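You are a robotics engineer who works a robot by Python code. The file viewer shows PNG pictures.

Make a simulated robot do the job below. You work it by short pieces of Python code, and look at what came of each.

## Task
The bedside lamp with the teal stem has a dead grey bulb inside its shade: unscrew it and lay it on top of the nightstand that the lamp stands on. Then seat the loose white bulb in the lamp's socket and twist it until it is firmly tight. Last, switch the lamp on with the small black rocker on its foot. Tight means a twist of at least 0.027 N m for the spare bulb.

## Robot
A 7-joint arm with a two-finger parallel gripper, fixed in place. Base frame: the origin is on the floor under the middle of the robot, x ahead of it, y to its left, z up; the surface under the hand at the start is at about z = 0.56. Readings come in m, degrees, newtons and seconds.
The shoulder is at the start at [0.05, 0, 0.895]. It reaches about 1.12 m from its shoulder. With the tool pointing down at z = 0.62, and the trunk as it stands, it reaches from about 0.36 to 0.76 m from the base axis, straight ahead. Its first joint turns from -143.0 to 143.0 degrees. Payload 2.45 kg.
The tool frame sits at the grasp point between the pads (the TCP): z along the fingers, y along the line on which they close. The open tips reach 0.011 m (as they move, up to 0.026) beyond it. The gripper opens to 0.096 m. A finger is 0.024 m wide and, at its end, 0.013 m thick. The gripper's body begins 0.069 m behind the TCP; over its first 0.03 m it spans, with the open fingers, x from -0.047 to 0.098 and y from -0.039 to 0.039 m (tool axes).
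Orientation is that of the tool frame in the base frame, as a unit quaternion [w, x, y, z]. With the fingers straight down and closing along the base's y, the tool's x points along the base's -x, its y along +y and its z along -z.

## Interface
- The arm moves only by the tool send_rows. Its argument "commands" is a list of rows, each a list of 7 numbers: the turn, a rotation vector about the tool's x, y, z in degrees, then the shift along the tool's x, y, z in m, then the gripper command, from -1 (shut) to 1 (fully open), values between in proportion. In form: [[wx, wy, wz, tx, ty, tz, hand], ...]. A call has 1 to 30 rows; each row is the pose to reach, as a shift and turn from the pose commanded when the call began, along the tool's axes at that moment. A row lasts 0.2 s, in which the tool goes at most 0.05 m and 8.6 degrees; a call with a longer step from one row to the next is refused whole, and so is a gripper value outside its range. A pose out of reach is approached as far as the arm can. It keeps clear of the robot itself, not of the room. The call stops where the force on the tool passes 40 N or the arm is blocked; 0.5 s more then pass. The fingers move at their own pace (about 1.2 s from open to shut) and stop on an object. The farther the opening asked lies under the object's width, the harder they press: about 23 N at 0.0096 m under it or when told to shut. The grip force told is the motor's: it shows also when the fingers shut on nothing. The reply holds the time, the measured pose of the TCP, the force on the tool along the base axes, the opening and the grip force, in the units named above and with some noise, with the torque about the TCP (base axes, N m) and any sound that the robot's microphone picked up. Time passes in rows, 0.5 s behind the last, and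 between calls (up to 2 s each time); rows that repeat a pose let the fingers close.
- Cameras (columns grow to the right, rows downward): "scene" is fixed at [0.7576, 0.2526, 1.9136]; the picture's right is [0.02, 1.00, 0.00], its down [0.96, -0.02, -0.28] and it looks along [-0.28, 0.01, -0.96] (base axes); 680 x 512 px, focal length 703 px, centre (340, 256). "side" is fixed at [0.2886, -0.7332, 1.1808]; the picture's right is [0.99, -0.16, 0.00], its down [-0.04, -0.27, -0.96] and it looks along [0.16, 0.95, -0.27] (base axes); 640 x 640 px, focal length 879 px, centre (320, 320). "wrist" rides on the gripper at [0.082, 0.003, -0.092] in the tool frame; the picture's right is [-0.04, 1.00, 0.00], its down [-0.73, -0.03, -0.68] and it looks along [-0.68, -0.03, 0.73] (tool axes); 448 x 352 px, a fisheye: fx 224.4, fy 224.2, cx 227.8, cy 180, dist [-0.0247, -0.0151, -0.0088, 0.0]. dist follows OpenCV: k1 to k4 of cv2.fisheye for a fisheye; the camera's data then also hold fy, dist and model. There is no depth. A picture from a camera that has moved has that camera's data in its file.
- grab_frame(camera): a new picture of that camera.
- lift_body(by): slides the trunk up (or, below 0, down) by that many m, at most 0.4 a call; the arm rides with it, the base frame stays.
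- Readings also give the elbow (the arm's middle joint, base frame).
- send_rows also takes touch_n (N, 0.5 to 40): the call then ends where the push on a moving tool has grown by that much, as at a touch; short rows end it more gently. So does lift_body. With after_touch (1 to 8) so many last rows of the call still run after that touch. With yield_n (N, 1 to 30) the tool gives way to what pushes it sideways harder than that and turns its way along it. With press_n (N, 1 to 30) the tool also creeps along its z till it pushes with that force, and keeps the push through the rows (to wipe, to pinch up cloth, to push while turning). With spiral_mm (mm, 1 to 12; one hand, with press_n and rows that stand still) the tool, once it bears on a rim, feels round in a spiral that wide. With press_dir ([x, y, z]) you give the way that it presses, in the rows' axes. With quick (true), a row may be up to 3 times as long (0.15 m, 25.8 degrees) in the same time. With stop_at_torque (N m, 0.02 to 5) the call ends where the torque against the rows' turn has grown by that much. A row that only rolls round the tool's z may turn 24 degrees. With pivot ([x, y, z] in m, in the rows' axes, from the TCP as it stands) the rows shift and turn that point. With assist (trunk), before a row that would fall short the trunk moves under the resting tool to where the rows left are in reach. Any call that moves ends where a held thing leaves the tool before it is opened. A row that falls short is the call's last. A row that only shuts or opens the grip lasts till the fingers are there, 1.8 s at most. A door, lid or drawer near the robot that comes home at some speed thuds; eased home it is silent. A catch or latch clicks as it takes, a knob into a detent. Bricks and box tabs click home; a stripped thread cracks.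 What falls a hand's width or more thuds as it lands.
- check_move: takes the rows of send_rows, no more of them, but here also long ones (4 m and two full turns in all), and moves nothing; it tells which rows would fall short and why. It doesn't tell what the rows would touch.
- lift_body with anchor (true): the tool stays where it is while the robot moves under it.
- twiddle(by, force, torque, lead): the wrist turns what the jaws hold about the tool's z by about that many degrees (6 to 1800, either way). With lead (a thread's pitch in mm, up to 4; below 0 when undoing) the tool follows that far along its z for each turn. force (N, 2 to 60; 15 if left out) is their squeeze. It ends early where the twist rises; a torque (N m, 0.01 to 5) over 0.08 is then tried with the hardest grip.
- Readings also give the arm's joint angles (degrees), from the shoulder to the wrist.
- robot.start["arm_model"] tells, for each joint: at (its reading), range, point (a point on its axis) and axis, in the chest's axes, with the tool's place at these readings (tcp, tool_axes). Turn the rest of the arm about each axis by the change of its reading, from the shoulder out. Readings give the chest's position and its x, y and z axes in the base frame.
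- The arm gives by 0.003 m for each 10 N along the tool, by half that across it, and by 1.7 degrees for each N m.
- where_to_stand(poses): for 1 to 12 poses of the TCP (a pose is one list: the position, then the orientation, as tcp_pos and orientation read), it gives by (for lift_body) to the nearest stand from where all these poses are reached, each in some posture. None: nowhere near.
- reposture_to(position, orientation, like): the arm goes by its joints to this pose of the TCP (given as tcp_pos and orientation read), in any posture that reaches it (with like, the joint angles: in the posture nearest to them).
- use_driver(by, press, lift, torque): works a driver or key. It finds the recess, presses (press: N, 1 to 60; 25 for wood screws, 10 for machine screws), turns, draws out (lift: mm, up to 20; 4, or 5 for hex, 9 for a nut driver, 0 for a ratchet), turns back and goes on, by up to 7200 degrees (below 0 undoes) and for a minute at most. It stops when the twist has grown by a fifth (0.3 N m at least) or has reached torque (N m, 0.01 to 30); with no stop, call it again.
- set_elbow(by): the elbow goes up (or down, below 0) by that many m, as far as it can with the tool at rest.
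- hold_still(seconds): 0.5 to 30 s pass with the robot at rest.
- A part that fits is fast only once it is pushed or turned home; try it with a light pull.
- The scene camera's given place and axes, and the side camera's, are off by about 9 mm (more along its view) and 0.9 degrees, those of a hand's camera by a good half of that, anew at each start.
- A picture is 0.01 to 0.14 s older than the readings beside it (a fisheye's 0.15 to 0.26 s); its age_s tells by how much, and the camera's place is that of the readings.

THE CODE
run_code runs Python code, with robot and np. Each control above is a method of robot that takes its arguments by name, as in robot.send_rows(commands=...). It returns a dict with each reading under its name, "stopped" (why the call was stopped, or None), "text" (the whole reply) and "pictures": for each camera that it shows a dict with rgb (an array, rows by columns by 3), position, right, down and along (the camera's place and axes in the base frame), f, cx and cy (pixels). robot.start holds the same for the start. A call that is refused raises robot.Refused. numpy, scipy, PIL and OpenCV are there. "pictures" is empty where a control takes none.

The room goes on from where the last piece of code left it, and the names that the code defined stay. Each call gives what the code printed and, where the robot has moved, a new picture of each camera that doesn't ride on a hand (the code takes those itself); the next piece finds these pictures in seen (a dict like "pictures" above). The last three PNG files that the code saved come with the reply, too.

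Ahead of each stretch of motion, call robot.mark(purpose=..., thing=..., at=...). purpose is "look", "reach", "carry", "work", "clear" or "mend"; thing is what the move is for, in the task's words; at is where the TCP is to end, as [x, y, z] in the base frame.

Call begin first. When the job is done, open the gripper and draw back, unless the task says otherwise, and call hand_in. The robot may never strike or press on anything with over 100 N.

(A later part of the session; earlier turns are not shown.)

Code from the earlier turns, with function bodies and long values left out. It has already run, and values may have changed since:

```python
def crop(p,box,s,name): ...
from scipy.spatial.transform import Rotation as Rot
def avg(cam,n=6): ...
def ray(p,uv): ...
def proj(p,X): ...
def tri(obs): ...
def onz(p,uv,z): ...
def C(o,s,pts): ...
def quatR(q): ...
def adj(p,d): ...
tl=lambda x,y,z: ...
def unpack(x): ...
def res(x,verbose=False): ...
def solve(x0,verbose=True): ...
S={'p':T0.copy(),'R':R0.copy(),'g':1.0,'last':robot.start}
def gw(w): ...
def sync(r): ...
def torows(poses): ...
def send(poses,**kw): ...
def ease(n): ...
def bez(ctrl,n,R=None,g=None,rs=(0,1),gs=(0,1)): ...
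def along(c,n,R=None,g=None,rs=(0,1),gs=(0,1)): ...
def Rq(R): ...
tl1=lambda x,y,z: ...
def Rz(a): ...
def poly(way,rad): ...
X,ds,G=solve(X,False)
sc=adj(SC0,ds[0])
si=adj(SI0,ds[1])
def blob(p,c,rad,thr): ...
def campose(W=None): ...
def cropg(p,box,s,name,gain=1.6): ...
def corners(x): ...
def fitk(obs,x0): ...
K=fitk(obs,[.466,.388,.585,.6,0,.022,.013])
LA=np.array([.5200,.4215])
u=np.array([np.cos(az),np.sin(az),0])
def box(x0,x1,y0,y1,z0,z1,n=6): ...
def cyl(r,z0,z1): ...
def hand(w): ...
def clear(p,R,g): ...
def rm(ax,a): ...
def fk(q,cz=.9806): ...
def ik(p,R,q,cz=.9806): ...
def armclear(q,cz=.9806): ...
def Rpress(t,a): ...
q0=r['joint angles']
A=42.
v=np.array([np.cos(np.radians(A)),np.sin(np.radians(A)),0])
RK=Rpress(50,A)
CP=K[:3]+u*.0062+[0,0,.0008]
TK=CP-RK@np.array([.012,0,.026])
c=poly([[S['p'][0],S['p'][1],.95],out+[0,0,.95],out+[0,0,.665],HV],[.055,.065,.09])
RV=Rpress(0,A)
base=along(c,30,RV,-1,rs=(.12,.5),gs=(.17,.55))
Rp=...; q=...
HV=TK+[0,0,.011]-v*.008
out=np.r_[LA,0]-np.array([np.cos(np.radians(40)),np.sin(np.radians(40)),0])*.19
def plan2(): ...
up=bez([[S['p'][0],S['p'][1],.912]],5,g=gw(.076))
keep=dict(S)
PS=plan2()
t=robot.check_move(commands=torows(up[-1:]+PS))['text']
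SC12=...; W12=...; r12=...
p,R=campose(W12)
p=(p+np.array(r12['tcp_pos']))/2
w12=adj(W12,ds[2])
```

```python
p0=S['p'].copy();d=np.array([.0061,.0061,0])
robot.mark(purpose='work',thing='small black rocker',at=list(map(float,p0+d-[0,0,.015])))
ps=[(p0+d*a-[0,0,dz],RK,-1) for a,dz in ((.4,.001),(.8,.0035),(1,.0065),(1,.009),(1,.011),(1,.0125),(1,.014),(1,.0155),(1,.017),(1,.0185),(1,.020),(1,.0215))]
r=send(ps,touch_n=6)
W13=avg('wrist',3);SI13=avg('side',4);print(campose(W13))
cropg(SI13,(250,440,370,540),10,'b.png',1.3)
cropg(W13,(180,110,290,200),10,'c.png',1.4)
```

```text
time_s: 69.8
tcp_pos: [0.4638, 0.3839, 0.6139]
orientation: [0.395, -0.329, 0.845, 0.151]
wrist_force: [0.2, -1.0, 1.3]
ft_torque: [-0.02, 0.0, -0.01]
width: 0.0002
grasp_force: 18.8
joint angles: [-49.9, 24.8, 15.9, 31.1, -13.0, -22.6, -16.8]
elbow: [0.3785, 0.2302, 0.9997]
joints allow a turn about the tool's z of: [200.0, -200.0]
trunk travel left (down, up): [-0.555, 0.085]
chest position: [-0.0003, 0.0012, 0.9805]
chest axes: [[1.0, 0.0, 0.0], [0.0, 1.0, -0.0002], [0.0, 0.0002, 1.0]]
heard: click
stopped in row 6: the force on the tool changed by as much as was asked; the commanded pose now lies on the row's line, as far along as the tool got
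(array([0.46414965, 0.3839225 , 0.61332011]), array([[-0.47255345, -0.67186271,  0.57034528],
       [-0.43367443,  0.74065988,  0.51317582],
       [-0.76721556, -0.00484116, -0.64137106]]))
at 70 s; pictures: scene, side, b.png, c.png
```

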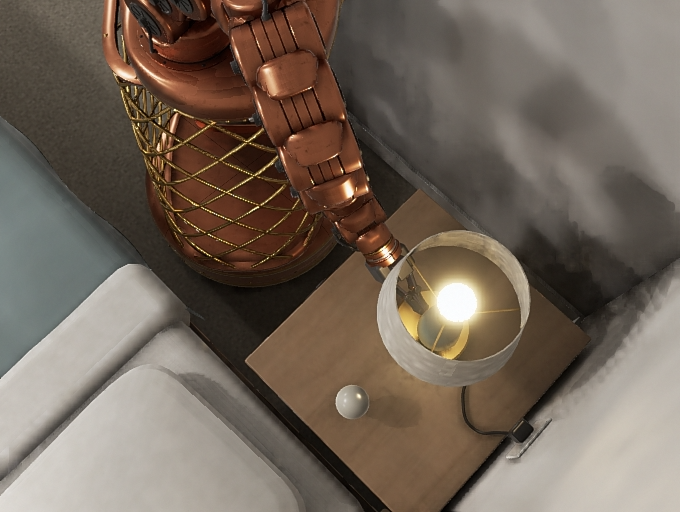

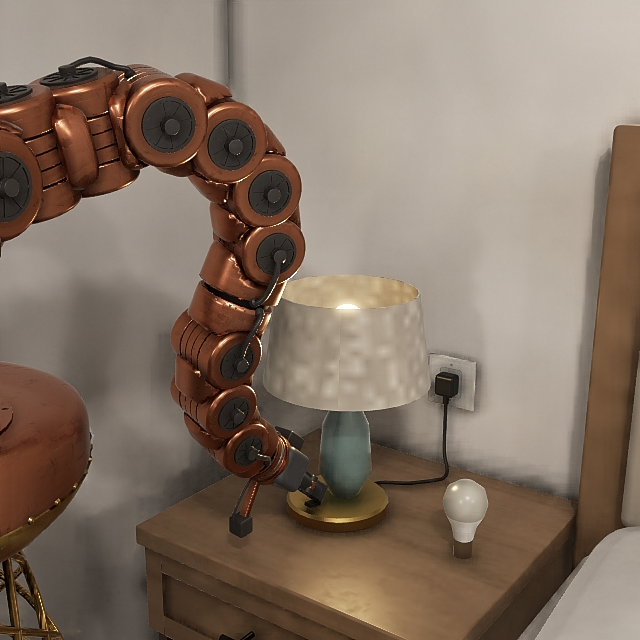

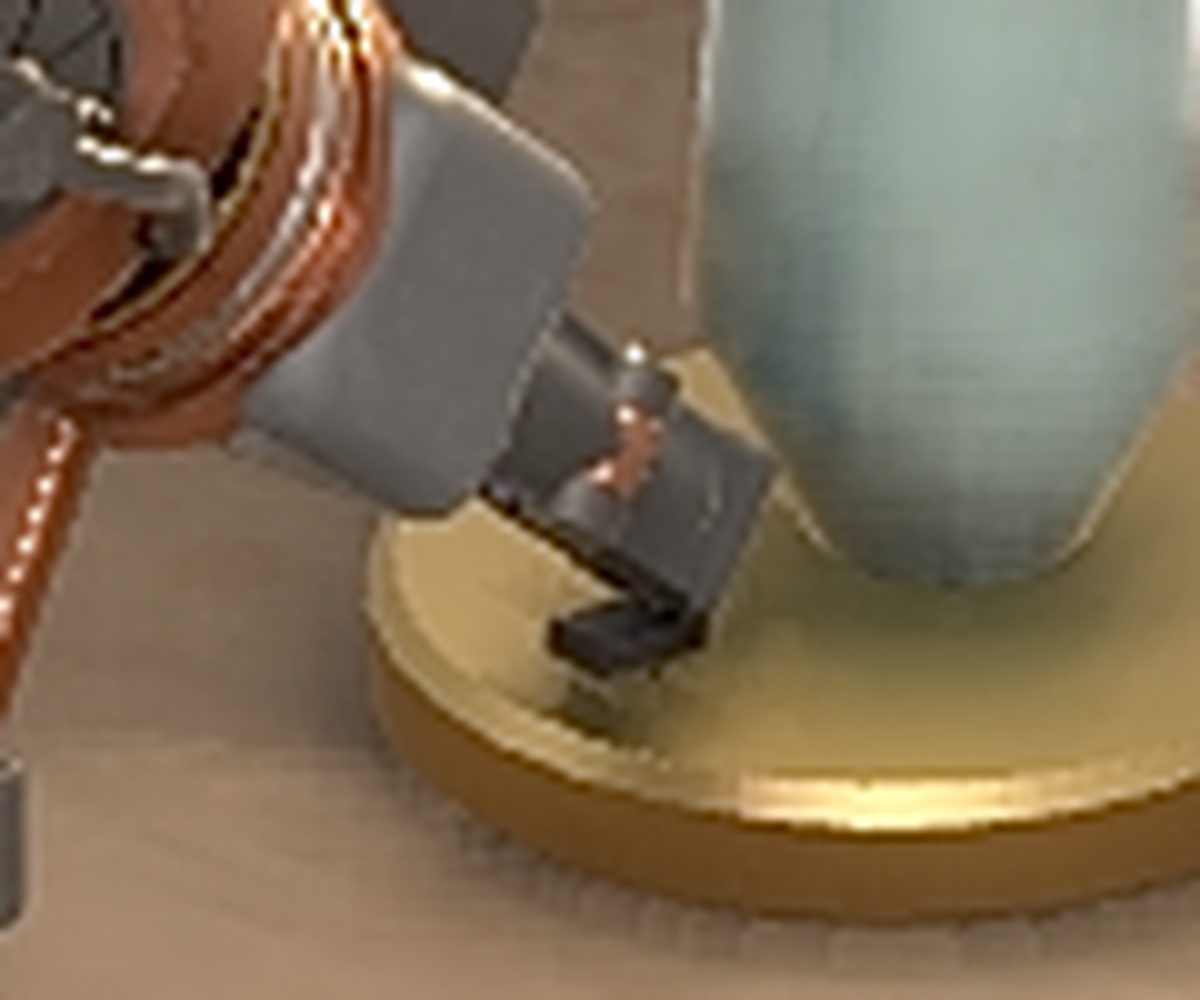

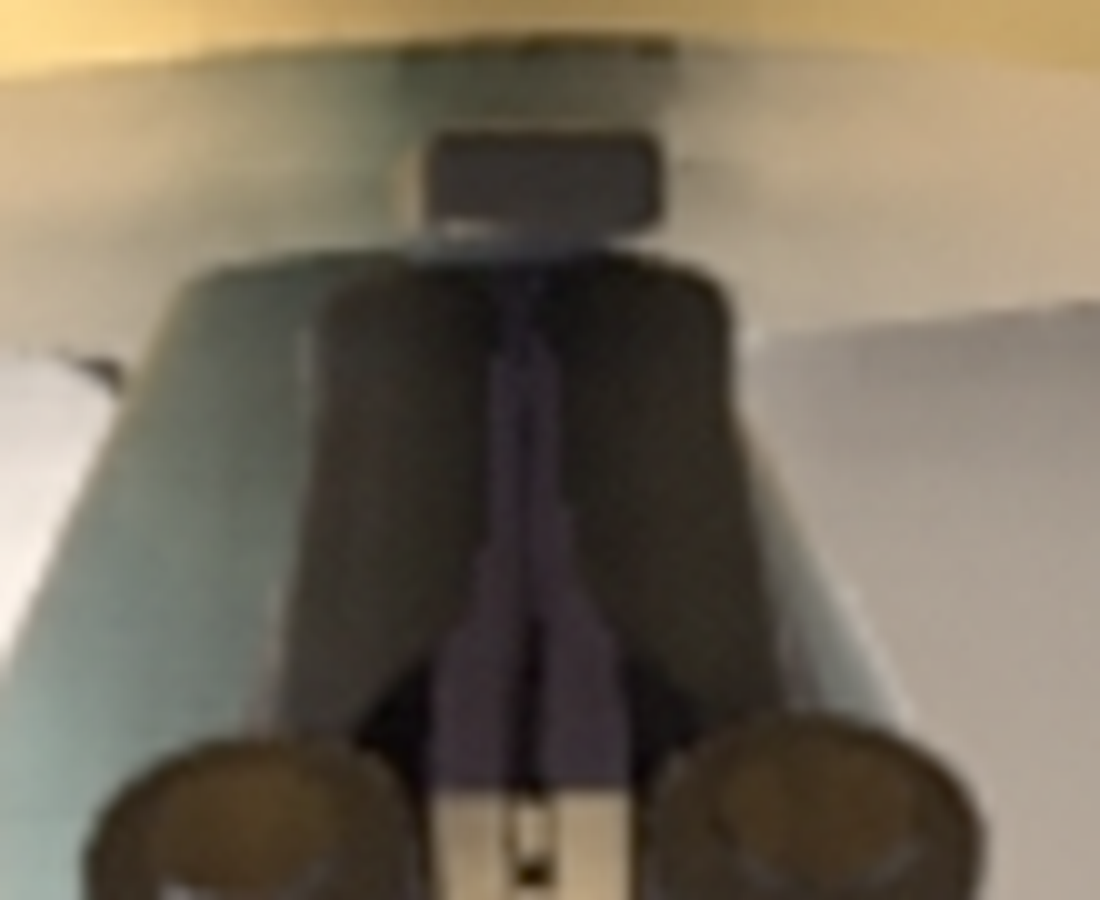

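```python
end=out+[0,0,.745]
c=poly([S['p']+[0,0,.011],out+[0,0,.655],end],[.007,.085])
ps=[]
for p,R,g in along(c,15,RK,1,gs=(.25,.95)):
    dd=np.linalg.norm(p-HV) if (p-HV)@v<0 else 0
    ps.append((p,Rpress(50*np.clip(1-dd/.21,0,1)**1.45,A),g))
print([[float(a) for a in clear(*x)] for x in ps])
t=robot.check_move(commands=torows(ps))['text'];print(t)
if t.startswith('every') and min(clear(*x)[0] for x in ps)>.018:
    robot.mark(purpose='clear',thing='small black rocker',at=list(map(float,end)))
    r=send(ps)
    SI14=avg('side',4);SC14=avg('scene',4)
    crop(SI14,(230,250,510,620),3,'a.png');crop(SC14,(300,210,560,440),4,'b.png')
```

```text
[[0.026, 0.007, 0.026], [0.022, 0.005, 0.033], [0.024, 0.012, 0.037], [0.02, 0.025, 0.047], [0.02, 0.041, 0.05], [0.021, 0.061, 0.055], [0.023, 0.081, 0.064], [0.026, 0.1, 0.077], [0.03, 0.116, 0.093], [0.035, 0.126, 0.11], [0.038, 0.133, 0.127], [0.039, 0.137, 0.141], [0.039, 0.139, 0.152], [0.039, 0.14, 0.159], [0.039, 0.14, 0.161]]
every row is in reach
time_s: 73.2
tcp_pos: [0.3744, 0.2978, 0.7459]
orientation: [0.04, -0.356, 0.933, 0.02]
wrist_force: [-0.4, -0.4, 0.3]
ft_torque: [0.0, -0.02, 0.0]
width: 0.0957
grasp_force: 0.0
joint angles: [-41.7, 13.7, -2.1, 31.4, 21.9, 2.9, -18.7]
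elbow: [0.3171, 0.2563, 1.2215]
joints allow a turn about the tool's z of: [230.0, -230.0]
trunk travel left (down, up): [-0.555, 0.085]
chest position: [-0.0003, 0.0012, 0.9805]
chest axes: [[1.0, 0.0, 0.0], [0.0, 1.0, -0.0002], [0.0, 0.0002, 1.0]]
at 73 s; pictures: scene, side, a.png, b.png
```

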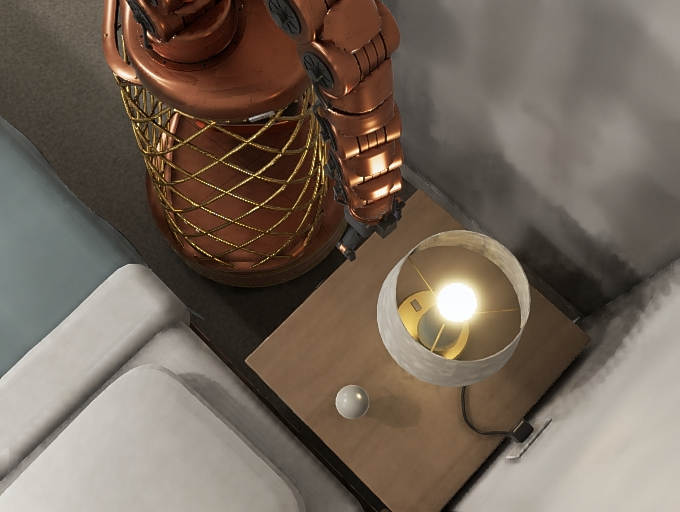

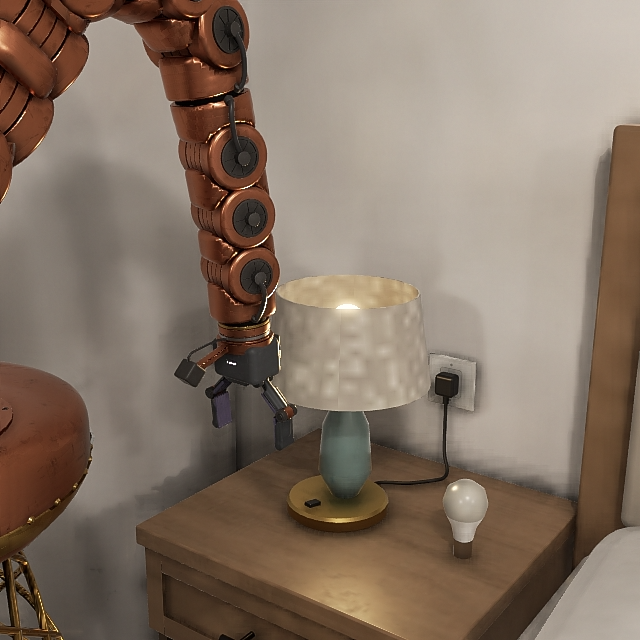

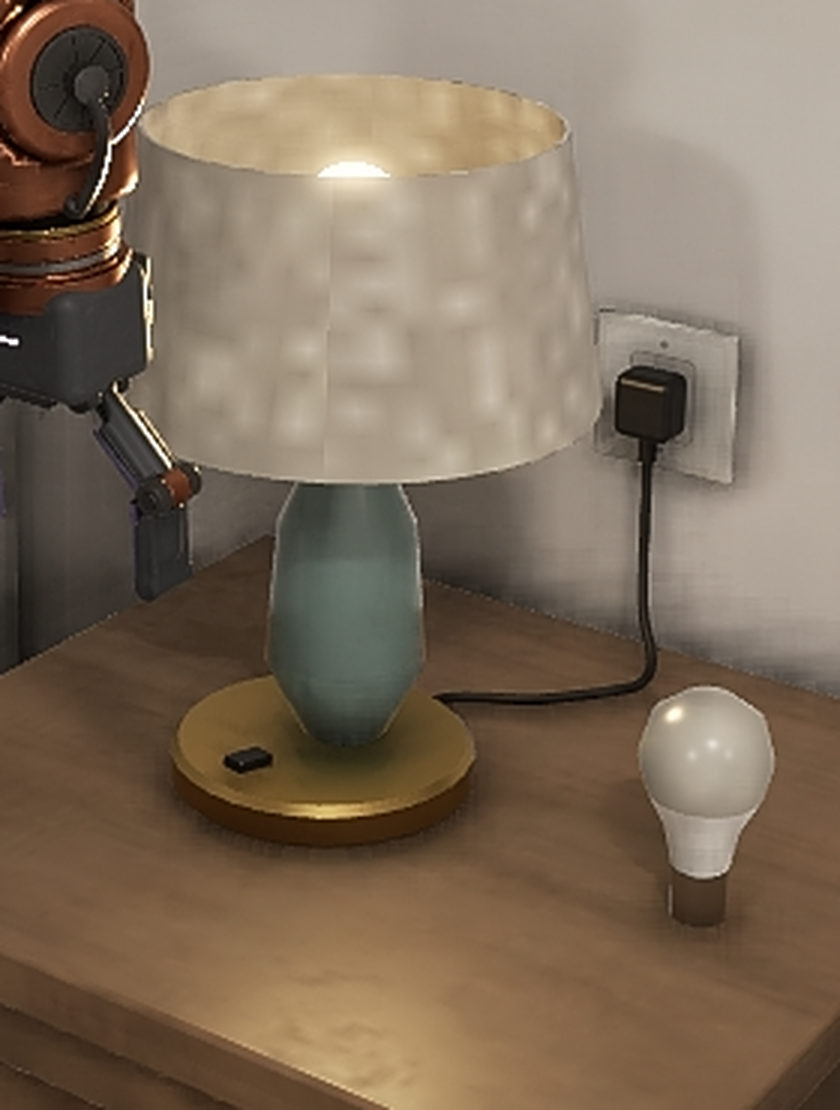

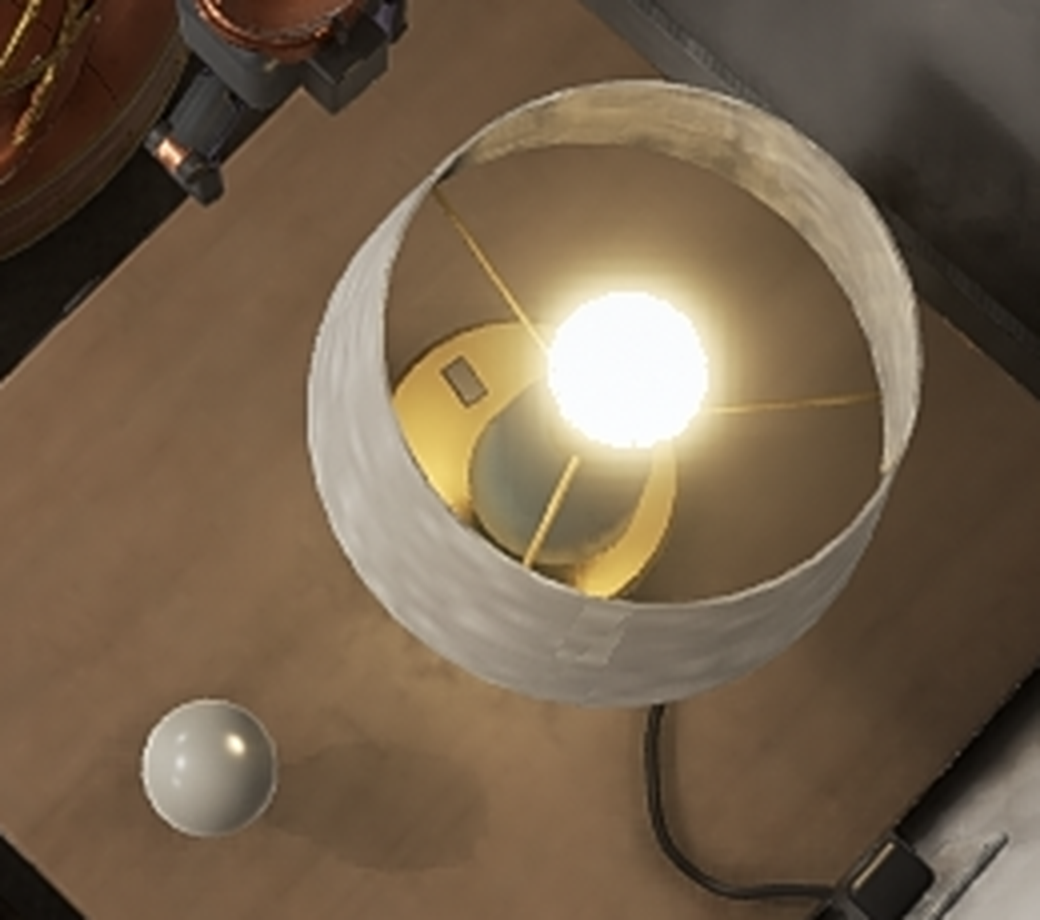

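Request:
hand_in()

```text
Handed in.
```

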